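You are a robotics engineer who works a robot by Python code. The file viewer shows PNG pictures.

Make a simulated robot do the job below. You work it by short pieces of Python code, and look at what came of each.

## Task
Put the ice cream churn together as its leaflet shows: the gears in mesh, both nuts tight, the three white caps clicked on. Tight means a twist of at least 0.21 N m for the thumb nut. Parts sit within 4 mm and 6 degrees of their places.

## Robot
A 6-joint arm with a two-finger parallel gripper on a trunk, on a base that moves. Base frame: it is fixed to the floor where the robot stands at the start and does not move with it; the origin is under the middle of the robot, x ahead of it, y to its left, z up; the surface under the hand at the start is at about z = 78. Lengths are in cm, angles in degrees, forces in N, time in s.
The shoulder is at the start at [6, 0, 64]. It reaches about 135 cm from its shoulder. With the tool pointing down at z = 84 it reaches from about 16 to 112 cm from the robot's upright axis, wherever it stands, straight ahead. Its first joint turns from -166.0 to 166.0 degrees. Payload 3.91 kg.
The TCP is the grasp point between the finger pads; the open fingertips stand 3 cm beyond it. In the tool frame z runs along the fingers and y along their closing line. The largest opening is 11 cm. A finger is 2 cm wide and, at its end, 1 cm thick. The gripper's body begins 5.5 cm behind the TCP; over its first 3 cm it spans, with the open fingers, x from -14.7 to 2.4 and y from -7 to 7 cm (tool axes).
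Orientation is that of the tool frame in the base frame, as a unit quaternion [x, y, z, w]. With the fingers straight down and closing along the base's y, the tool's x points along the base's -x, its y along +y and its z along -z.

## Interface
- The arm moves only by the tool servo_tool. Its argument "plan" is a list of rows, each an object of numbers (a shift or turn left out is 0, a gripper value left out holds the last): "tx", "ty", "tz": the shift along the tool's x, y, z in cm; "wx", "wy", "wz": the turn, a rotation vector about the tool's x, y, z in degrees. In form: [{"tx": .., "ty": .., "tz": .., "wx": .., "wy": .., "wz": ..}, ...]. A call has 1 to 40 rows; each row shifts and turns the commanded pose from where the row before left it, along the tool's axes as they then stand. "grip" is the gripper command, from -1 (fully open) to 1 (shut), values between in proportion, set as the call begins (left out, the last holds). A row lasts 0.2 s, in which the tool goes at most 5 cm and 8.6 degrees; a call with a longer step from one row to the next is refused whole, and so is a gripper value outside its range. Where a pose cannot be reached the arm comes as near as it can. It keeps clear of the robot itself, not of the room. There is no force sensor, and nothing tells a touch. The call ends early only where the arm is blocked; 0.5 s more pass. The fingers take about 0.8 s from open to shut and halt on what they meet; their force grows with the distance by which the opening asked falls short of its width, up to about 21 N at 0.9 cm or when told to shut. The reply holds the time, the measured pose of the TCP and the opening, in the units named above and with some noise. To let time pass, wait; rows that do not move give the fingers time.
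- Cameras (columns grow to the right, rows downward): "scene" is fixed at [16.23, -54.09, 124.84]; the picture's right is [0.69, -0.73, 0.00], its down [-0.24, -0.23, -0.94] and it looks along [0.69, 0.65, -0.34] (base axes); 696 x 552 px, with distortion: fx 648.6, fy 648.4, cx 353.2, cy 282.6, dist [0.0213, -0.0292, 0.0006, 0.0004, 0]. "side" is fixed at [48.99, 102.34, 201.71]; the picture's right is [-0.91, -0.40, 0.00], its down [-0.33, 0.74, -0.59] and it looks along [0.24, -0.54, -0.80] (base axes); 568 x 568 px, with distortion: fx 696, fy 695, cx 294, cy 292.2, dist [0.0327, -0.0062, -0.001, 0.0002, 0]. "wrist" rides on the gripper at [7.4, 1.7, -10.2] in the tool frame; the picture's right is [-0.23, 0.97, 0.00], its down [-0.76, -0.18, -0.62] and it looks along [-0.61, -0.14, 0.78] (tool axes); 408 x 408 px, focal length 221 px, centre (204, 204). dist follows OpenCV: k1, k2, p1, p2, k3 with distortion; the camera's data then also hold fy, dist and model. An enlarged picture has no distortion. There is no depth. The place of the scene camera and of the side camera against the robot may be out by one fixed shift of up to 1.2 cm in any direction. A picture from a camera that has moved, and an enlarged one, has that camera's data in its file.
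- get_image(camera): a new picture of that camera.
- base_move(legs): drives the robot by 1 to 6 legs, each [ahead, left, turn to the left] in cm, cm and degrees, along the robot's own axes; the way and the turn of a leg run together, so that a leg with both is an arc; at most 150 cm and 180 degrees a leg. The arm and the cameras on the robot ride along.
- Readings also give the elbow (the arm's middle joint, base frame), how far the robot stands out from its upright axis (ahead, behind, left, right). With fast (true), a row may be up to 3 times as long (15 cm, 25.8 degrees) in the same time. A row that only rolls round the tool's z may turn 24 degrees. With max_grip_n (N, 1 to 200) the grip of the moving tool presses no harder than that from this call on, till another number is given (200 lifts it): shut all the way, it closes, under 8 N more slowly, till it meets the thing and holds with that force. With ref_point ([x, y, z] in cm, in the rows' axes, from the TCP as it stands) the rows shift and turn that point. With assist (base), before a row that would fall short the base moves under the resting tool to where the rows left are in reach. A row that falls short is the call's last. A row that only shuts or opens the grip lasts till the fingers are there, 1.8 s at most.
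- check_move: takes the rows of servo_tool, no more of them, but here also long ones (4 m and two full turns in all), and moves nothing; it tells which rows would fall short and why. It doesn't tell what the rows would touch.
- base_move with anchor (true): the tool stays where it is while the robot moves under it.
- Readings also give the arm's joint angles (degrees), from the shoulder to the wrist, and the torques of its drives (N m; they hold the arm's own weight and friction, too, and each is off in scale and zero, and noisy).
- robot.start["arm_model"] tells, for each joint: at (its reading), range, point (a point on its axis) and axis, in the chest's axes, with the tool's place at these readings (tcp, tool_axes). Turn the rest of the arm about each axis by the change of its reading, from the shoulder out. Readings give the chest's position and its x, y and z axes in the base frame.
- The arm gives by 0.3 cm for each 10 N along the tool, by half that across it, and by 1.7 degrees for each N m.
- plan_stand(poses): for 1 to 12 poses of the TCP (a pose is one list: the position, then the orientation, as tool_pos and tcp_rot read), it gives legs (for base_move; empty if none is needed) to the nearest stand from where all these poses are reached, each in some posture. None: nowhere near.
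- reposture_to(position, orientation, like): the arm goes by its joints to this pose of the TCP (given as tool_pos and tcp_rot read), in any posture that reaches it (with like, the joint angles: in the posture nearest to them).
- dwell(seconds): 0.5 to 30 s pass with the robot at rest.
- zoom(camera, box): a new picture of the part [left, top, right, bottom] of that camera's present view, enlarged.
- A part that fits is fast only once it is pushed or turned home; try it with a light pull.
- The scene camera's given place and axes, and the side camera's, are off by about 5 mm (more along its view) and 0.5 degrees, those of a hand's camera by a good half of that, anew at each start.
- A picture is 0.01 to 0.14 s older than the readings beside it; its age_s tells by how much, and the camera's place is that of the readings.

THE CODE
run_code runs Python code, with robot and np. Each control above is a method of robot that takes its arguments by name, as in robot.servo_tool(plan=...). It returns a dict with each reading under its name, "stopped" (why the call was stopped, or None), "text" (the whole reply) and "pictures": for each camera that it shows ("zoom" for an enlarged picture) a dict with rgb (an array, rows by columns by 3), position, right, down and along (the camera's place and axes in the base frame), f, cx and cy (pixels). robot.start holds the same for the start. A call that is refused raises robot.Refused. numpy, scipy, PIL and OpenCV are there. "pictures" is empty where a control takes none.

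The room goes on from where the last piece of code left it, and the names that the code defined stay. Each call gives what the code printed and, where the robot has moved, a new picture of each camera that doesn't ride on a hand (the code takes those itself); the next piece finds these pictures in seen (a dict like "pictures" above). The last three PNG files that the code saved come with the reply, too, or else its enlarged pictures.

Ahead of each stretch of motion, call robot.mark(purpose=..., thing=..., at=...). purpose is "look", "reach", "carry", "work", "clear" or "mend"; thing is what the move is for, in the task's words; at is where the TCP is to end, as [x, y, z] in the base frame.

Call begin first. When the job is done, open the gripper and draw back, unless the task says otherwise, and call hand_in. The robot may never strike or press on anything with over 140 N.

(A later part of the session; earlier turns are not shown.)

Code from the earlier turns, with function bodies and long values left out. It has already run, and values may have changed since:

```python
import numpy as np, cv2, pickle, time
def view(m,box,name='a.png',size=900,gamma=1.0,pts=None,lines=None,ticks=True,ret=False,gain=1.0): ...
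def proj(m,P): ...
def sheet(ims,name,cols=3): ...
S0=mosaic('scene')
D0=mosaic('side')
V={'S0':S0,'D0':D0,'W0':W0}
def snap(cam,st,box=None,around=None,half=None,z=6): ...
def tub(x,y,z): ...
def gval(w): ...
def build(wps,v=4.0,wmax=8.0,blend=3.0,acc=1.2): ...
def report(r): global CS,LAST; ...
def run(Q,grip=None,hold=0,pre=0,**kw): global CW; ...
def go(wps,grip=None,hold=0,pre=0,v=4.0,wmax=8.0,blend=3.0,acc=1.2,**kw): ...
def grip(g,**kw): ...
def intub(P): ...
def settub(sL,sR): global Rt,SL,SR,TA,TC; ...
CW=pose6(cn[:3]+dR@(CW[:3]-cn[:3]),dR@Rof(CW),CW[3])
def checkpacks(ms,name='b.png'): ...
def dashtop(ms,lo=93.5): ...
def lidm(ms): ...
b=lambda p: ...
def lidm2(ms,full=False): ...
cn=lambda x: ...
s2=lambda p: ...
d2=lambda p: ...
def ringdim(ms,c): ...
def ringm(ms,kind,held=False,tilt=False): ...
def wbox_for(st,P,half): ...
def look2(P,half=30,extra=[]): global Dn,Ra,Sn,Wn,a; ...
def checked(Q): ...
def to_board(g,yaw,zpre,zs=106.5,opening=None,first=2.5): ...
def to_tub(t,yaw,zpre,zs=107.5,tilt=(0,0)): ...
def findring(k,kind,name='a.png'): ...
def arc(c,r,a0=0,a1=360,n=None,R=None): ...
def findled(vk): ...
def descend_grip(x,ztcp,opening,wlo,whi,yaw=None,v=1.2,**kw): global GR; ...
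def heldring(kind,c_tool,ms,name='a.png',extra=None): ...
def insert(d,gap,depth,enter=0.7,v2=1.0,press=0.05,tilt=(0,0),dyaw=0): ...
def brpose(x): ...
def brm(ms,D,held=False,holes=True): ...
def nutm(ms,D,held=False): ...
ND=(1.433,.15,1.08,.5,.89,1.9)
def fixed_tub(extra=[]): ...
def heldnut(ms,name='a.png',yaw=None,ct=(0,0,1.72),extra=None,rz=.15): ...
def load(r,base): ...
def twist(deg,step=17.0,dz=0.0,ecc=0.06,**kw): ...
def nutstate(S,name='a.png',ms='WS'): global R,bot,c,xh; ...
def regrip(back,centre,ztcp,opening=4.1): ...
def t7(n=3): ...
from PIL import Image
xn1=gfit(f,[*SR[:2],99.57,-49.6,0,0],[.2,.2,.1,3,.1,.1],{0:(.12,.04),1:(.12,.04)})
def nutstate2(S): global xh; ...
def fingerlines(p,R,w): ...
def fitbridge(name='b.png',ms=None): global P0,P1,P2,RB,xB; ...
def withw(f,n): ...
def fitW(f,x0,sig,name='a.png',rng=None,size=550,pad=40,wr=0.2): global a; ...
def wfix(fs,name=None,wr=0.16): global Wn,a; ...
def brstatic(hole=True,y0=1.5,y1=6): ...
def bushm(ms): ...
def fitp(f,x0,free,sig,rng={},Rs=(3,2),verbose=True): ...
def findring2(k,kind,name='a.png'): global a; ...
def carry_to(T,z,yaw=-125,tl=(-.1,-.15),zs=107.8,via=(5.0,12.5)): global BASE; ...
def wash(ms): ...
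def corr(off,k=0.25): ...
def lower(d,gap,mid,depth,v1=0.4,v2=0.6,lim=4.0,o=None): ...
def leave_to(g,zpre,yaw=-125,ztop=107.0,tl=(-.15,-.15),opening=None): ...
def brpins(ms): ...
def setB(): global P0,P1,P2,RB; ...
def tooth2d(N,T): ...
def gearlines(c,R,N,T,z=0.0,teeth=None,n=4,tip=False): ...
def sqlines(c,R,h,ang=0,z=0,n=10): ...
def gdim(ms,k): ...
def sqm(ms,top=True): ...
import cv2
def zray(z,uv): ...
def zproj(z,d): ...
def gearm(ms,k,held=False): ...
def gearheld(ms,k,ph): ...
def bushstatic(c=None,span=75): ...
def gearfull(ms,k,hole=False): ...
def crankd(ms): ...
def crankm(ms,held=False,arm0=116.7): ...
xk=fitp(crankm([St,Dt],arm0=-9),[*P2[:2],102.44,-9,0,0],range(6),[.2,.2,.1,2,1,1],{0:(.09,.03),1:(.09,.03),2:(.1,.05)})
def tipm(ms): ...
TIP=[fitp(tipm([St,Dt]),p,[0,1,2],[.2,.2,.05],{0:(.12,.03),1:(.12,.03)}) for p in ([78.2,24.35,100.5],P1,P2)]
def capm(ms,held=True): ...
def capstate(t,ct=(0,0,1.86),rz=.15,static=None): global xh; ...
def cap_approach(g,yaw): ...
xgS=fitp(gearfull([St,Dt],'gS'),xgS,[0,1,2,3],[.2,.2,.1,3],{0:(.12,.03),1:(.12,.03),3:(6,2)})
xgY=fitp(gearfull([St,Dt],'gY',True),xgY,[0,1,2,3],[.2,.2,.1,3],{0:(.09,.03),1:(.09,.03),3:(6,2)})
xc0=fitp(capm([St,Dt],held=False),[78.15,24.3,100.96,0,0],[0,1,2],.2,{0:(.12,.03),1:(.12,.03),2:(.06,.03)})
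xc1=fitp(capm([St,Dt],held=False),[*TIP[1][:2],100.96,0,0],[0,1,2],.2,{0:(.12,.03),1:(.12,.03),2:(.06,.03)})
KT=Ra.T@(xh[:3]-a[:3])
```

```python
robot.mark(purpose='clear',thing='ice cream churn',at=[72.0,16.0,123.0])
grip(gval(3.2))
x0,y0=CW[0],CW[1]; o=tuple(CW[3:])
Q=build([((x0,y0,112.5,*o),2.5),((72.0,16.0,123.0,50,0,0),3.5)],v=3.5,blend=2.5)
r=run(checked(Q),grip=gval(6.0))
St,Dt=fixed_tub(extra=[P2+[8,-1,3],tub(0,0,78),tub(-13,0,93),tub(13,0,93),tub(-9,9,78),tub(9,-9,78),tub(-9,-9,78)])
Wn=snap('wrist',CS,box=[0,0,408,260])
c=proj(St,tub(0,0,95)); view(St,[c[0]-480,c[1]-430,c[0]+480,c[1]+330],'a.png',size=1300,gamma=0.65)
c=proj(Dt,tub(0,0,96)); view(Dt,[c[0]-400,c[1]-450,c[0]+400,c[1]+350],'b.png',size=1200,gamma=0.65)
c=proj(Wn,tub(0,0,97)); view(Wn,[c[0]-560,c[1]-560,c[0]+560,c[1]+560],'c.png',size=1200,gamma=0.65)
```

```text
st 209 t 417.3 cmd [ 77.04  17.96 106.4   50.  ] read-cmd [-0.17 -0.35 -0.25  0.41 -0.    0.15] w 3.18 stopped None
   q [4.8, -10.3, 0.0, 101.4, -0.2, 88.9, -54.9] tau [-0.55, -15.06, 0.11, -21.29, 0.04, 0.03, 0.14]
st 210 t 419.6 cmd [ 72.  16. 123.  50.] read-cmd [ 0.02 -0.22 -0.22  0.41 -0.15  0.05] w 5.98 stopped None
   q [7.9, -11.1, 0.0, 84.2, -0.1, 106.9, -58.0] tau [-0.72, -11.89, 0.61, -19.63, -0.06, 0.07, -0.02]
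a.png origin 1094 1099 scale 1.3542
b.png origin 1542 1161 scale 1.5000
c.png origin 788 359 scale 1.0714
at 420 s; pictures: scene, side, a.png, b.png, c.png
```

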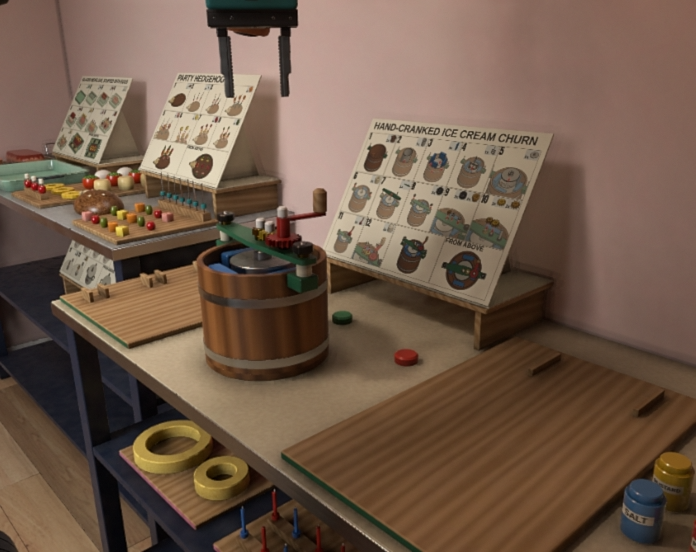

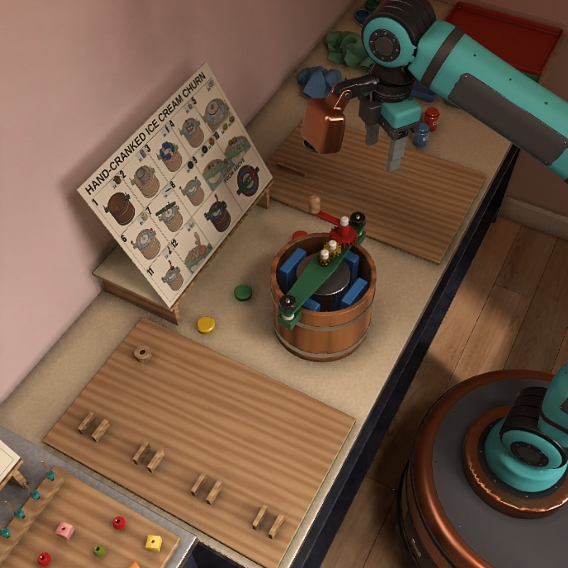

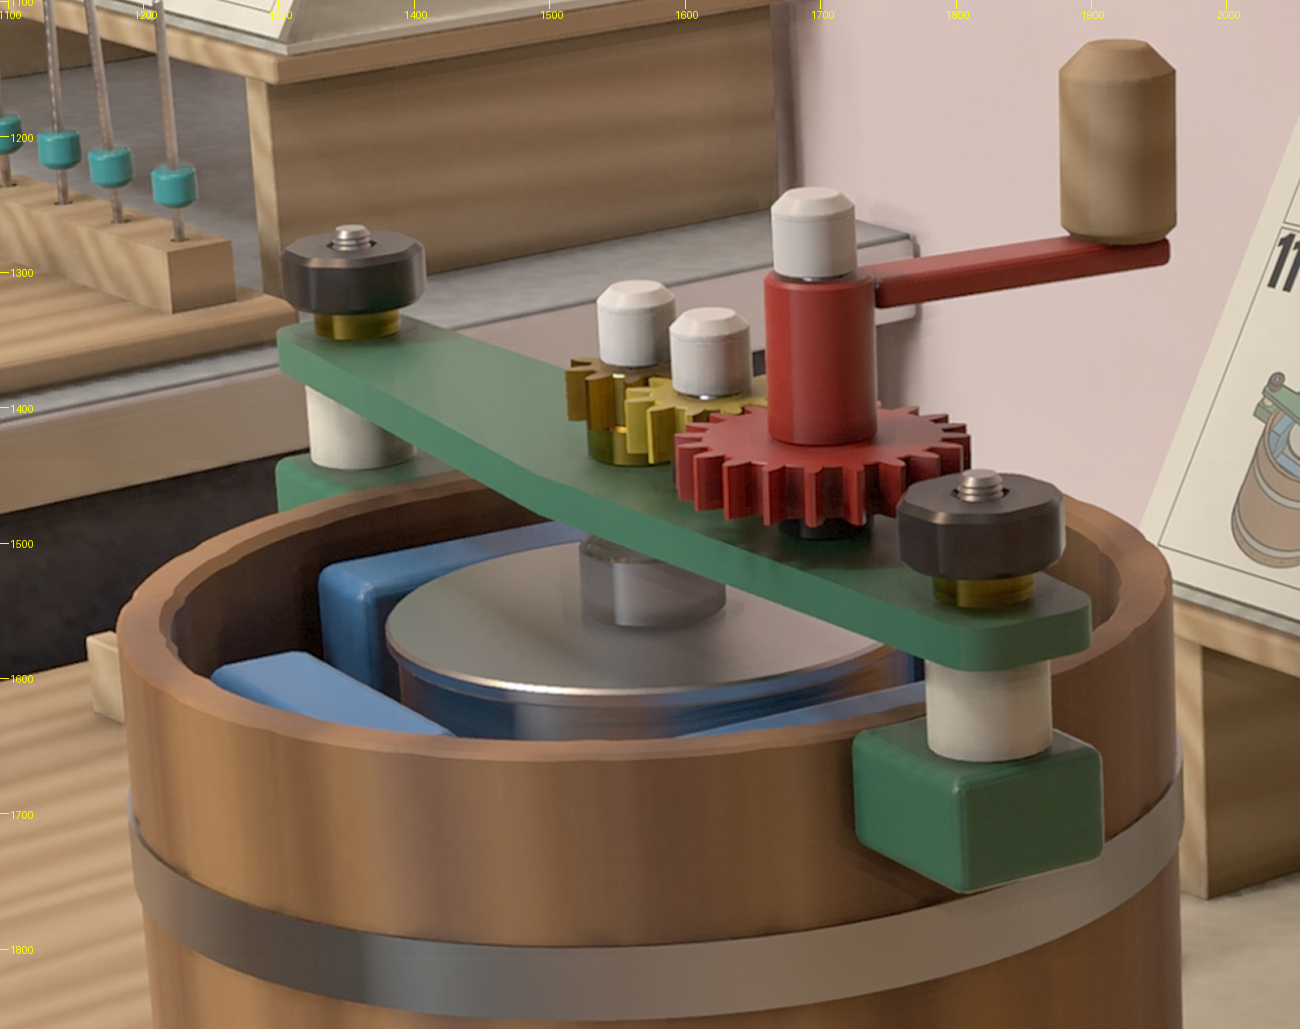

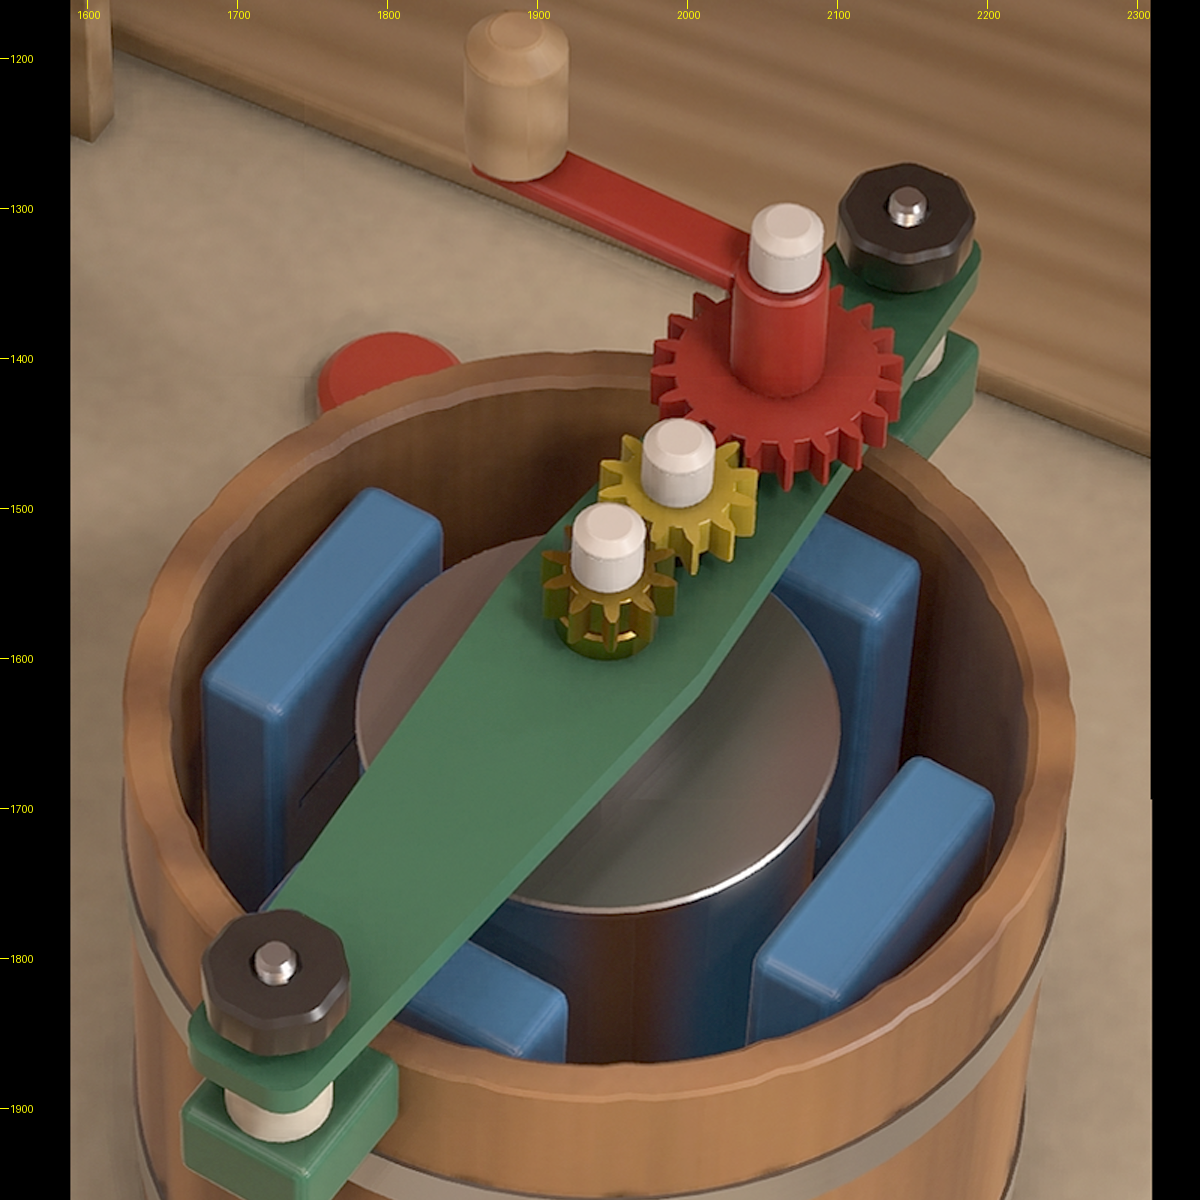

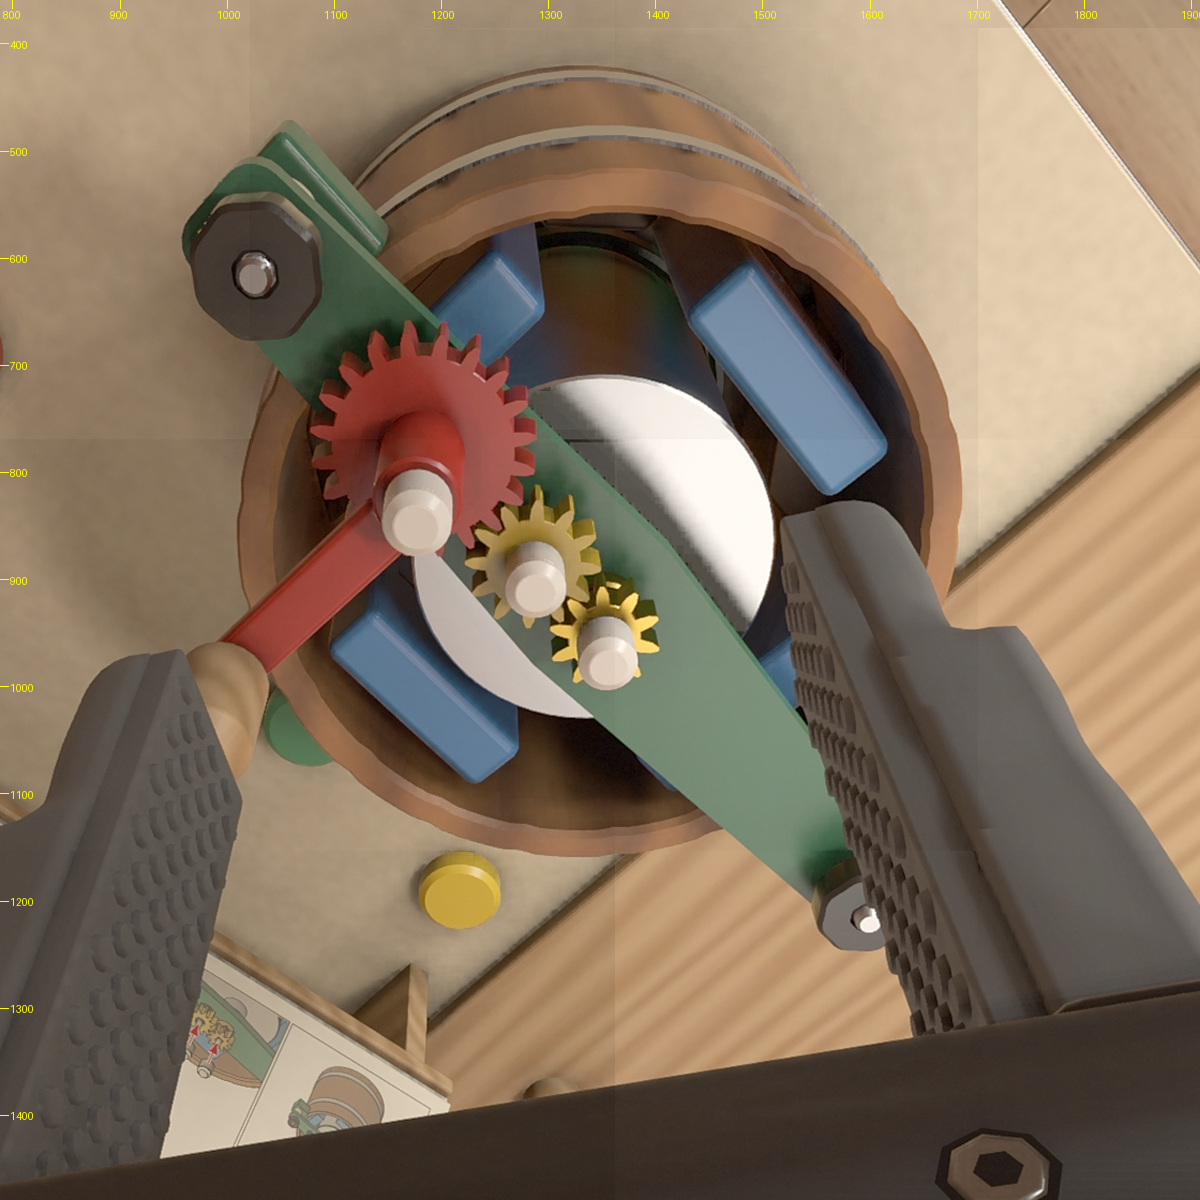

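```python
ms=[St,Dt]
n1=fitp(nutm(ms,ND),xn1,[0,1,2,3],[.2,.2,.1,3],{0:(.08,.04),1:(.08,.04),3:(8,2)})
n2=fitp(nutm(ms,ND),[80.22,36.4,99.53,-102.8,0,0],[0,1,2,3],[.2,.2,.1,3],{0:(.08,.04),1:(.08,.04),3:(8,2)})
settub([n2[0],n2[1],99.889],[n1[0],n1[1],99.889])
gS_=fitp(gearfull(ms,'gS'),xgS,[0,1,2,3],[.2,.2,.1,3],{0:(.06,.03),1:(.06,.03),3:(6,2)})
gY_=fitp(gearfull(ms,'gY'),xgY,[0,1,2,3],[.2,.2,.1,3],{0:(.06,.03),1:(.06,.03),3:(6,2)})
k_=fitp(crankm(ms,held=True,arm0=-9),xk,range(6),[.2,.2,.1,2,1,1],{0:(.06,.03),1:(.06,.03)})
caps=[fitp(capm(ms,held=False),c,[0,1,2],.2,{0:(.06,.03),1:(.06,.03),2:(.06,.03)}) for c in (xc0,xc1,[*TIP[2][:2],103.95,0,0])]
for nm,p,want in (('pinion',gS_,(0,0)),('idler',gY_,(0,-2.75)),('crank',k_,(0,-6.75)),('cap a',caps[0],(0,0)),('cap b',caps[1],(0,-2.75)),('cap c',caps[2],(0,-6.75))):
    print(nm,'off (mm)',(10*(intub(p[:3])[:2]-want)).round(1),'z',round(p[2],2))
print('centre distances',np.linalg.norm(gS_[:2]-gY_[:2]).round(2),np.linalg.norm(k_[:2]-gY_[:2]).round(2))
checkpacks(ms,'a.png')
Sf=snap('scene',CS); Df=snap('side',CS)
def small(m,s=6): return cv2.resize(m['rgb'],None,fx=1/s*1.3,fy=1/s*1.3,interpolation=cv2.INTER_AREA)
Image.fromarray(np.hstack([small(S0),small(Sf)])).save('b.png'); Image.fromarray(np.hstack([small(D0),small(Df)])).save('c.png')
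```

```text
fit [ 76.031  12.375  99.539 -51.1    -0.001   0.01 ]
fit [ 80.248  36.372  99.53  -99.218   0.      0.   ]
tub [78.14  24.373 99.889] -9.966811227219722 24.364855287419843
fit [78.106 24.271 99.434 79.387  0.     0.   ]
fit [77.669 21.535 99.437  4.466  0.     0.   ]
fit [ 77.046  17.627 102.445  -9.225   0.21    1.133]
fit [ 78.143  24.292 100.962   0.      0.   ]
fit [ 77.689  21.567 100.953   0.      0.   ]
fit [ 76.999  17.638 103.957   0.      0.   ]
pinion off (mm) [-0.2 -1.1] z 99.43
idler off (mm) [ 0.3 -1.3] z 99.44
crank off (mm) [ 0.9 -0.8] z 102.44
cap a off (mm) [ 0.2 -0.8] z 100.96
cap b off (mm) [ 0.4 -0.9] z 100.95
cap c off (mm) [ 0.4 -0.8] z 103.96
centre distances 2.77 3.96
pack 0 radial,tangential [6.98 0.27] yaw 0.0 z 94.13
pack 1 radial,tangential [ 7.13 -0.05] yaw -0.1 z 94.09
pack 2 radial,tangential [6.91 0.06] yaw -0.2 z 94.07
pack 3 radial,tangential [6.98 0.2 ] yaw 0.5 z 94.08
at 420 s; pictures: a.png, b.png, c.png
```

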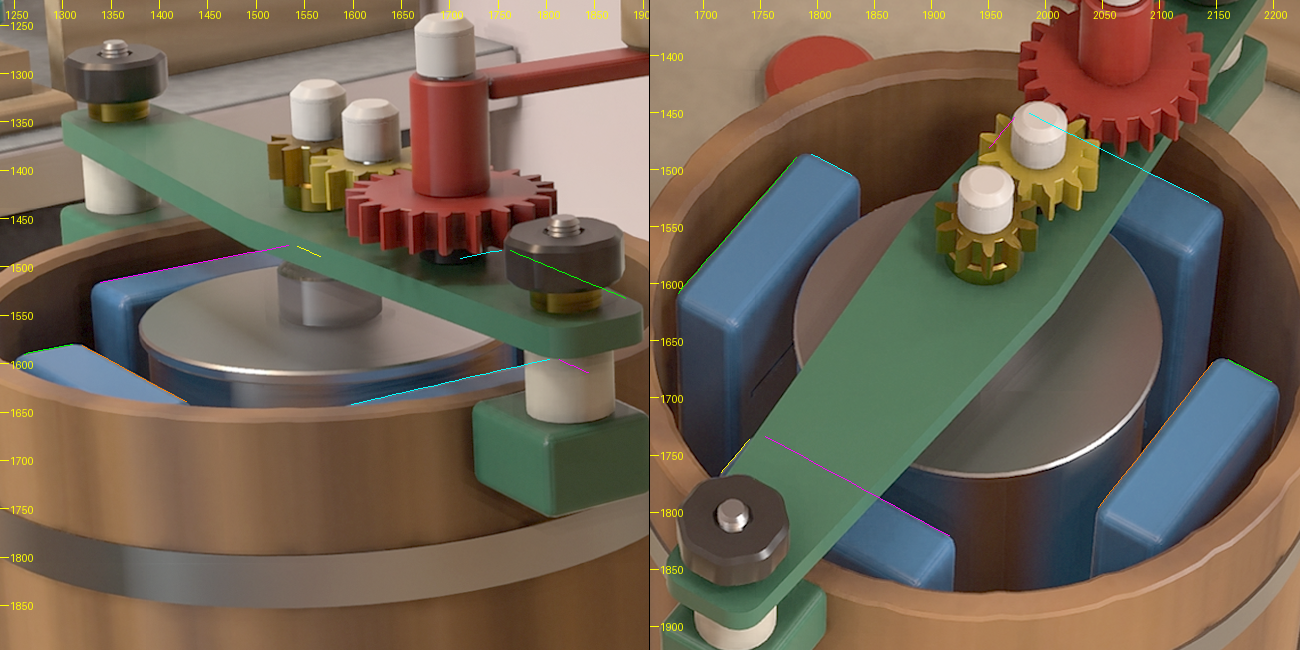

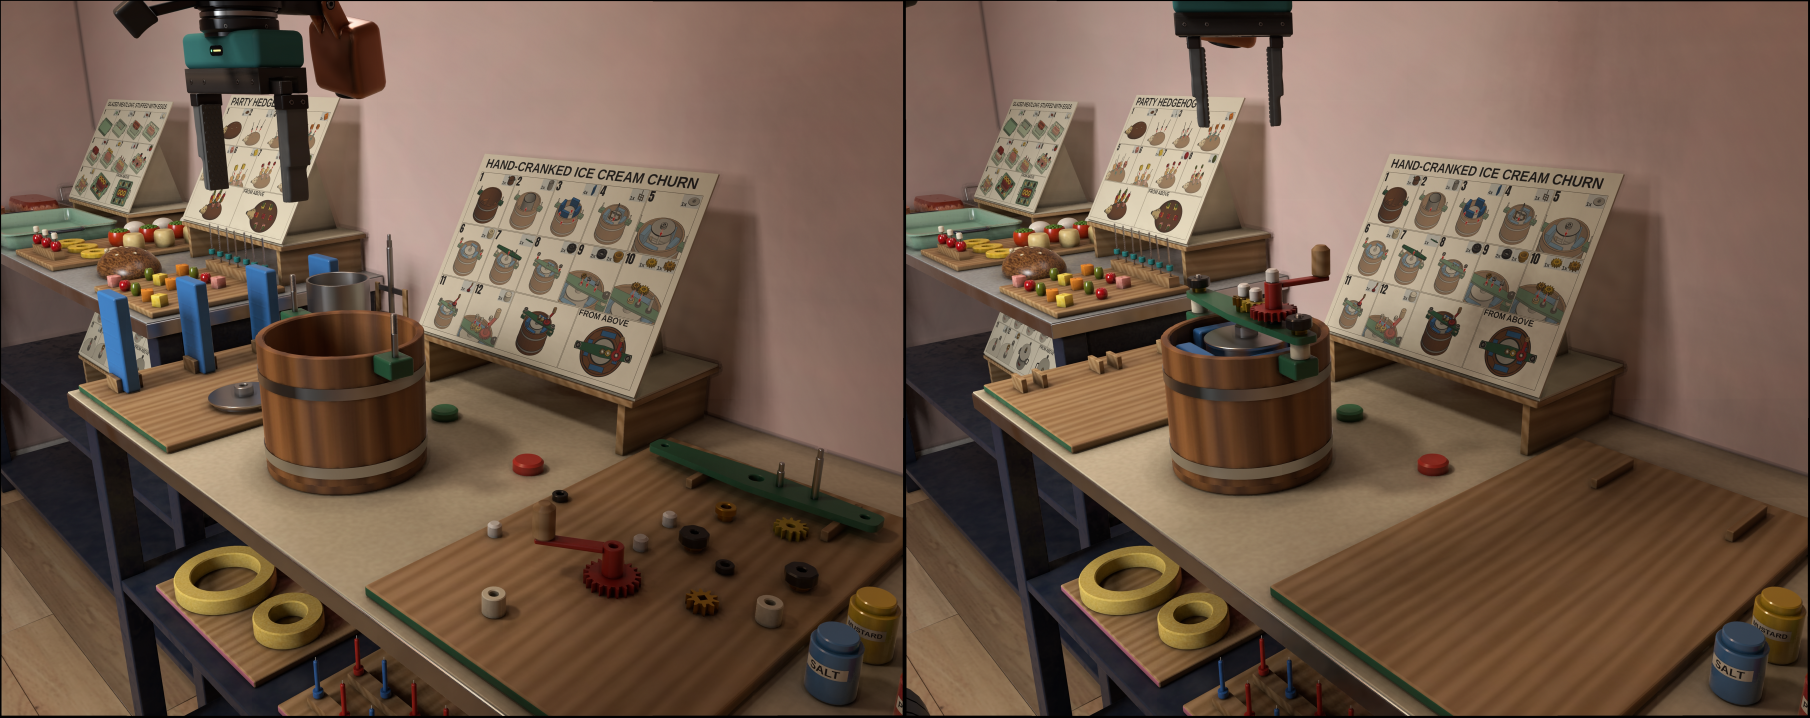

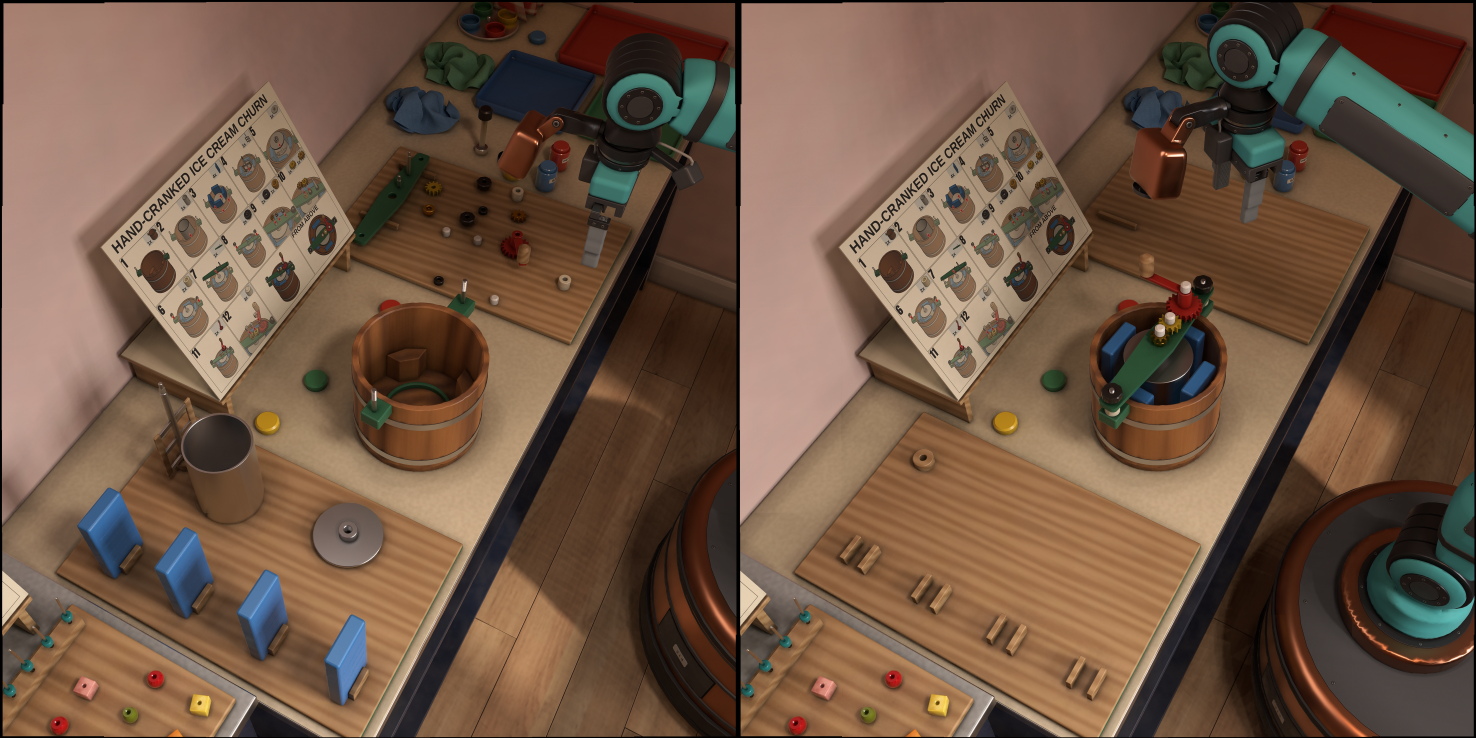

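```python
for k in (129,131,140,147,155,163,171,192,200,210):
    mm=[V[q] for q in ('S%d'%k,'D%d'%k) if q in V]
    try:
        x=fitp(nutm(mm[:1],ND,held=(k==129)),[80.24,36.38,99.53,-101,0,0],[0,1,3],[.1,.1,5],{3:(8,1)},verbose=False)
        y=fitp(nutm(mm[1:],ND),[80.24,36.38,99.53,-101,0,0],[0,1,3],[.1,.1,5],{3:(8,1)},verbose=False)
        print(k,'scene',x[[0,1,3]].round(2),'side',y[[0,1,3]].round(2))
    except Exception as e: print(k,e)
c=proj(St,n2[:3]-[0,0,.7]); ims=[view(m,[c[0]-75,c[1]-60,c[0]+75,c[1]+60],size=600,gamma=0.45,ret=True) for m in (V['S126'],V['S129'],V['S131'],St)]
c=proj(Dt,n2[:3]-[0,0,.4]); ims+=[view(m,[c[0]-70,c[1]-60,c[0]+70,c[1]+60],size=600,gamma=0.45,ret=True,lines=[proj(m,L) for _,L in nutm([m],ND)([*n2[:3],yw_,0,0])][:16:2]) for m,yw_ in ((V['D131'],-102.8),(Dt,-102.8))]
sheet(ims,'a.png',3)
```

```text
129 scene [  80.27   36.37 -102.88] side [ 80.26  36.38 -98.62]
131 scene [ 80.24  36.38 -98.02] side [ 80.25  36.36 -99.56]
140 scene [  80.24   36.38 -101.37] side [ 80.25  36.36 -99.5 ]
147 scene [ 80.24  36.38 -97.84] side [ 80.25  36.36 -99.56]
155 scene [ 80.24  36.38 -98.6 ] side [ 80.25  36.36 -99.54]
163 scene [  80.24   36.38 -101.26] side [ 80.25  36.36 -99.53]
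171 scene [ 80.24  36.38 -98.29] side [ 80.25  36.36 -99.56]
192 scene [  80.24   36.37 -101.52] side [ 80.25  36.36 -99.59]
200 scene [  80.24   36.37 -100.87] side [ 80.25  36.36 -99.73]
210 scene [  80.24   36.38 -101.1 ] side [ 80.26  36.36 -99.64]
at 420 s; pictures: a.png
```

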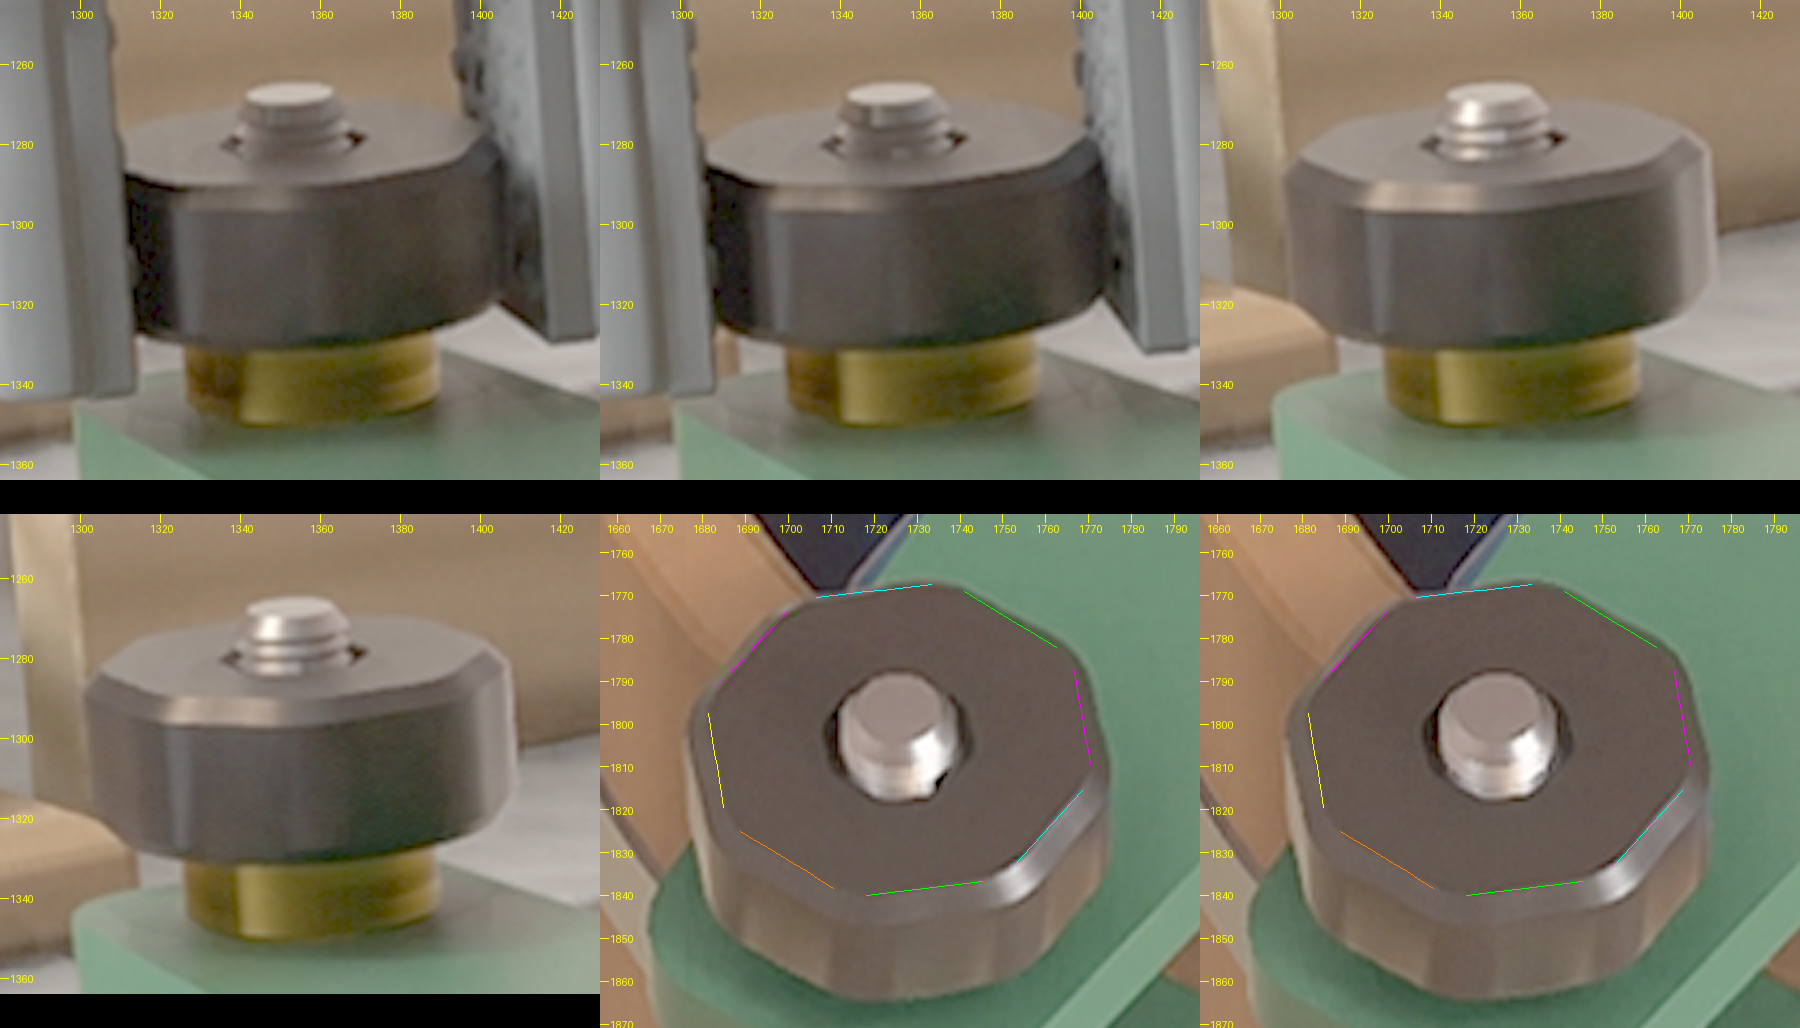

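Request:
hand_in()

```text
Handed in.
```

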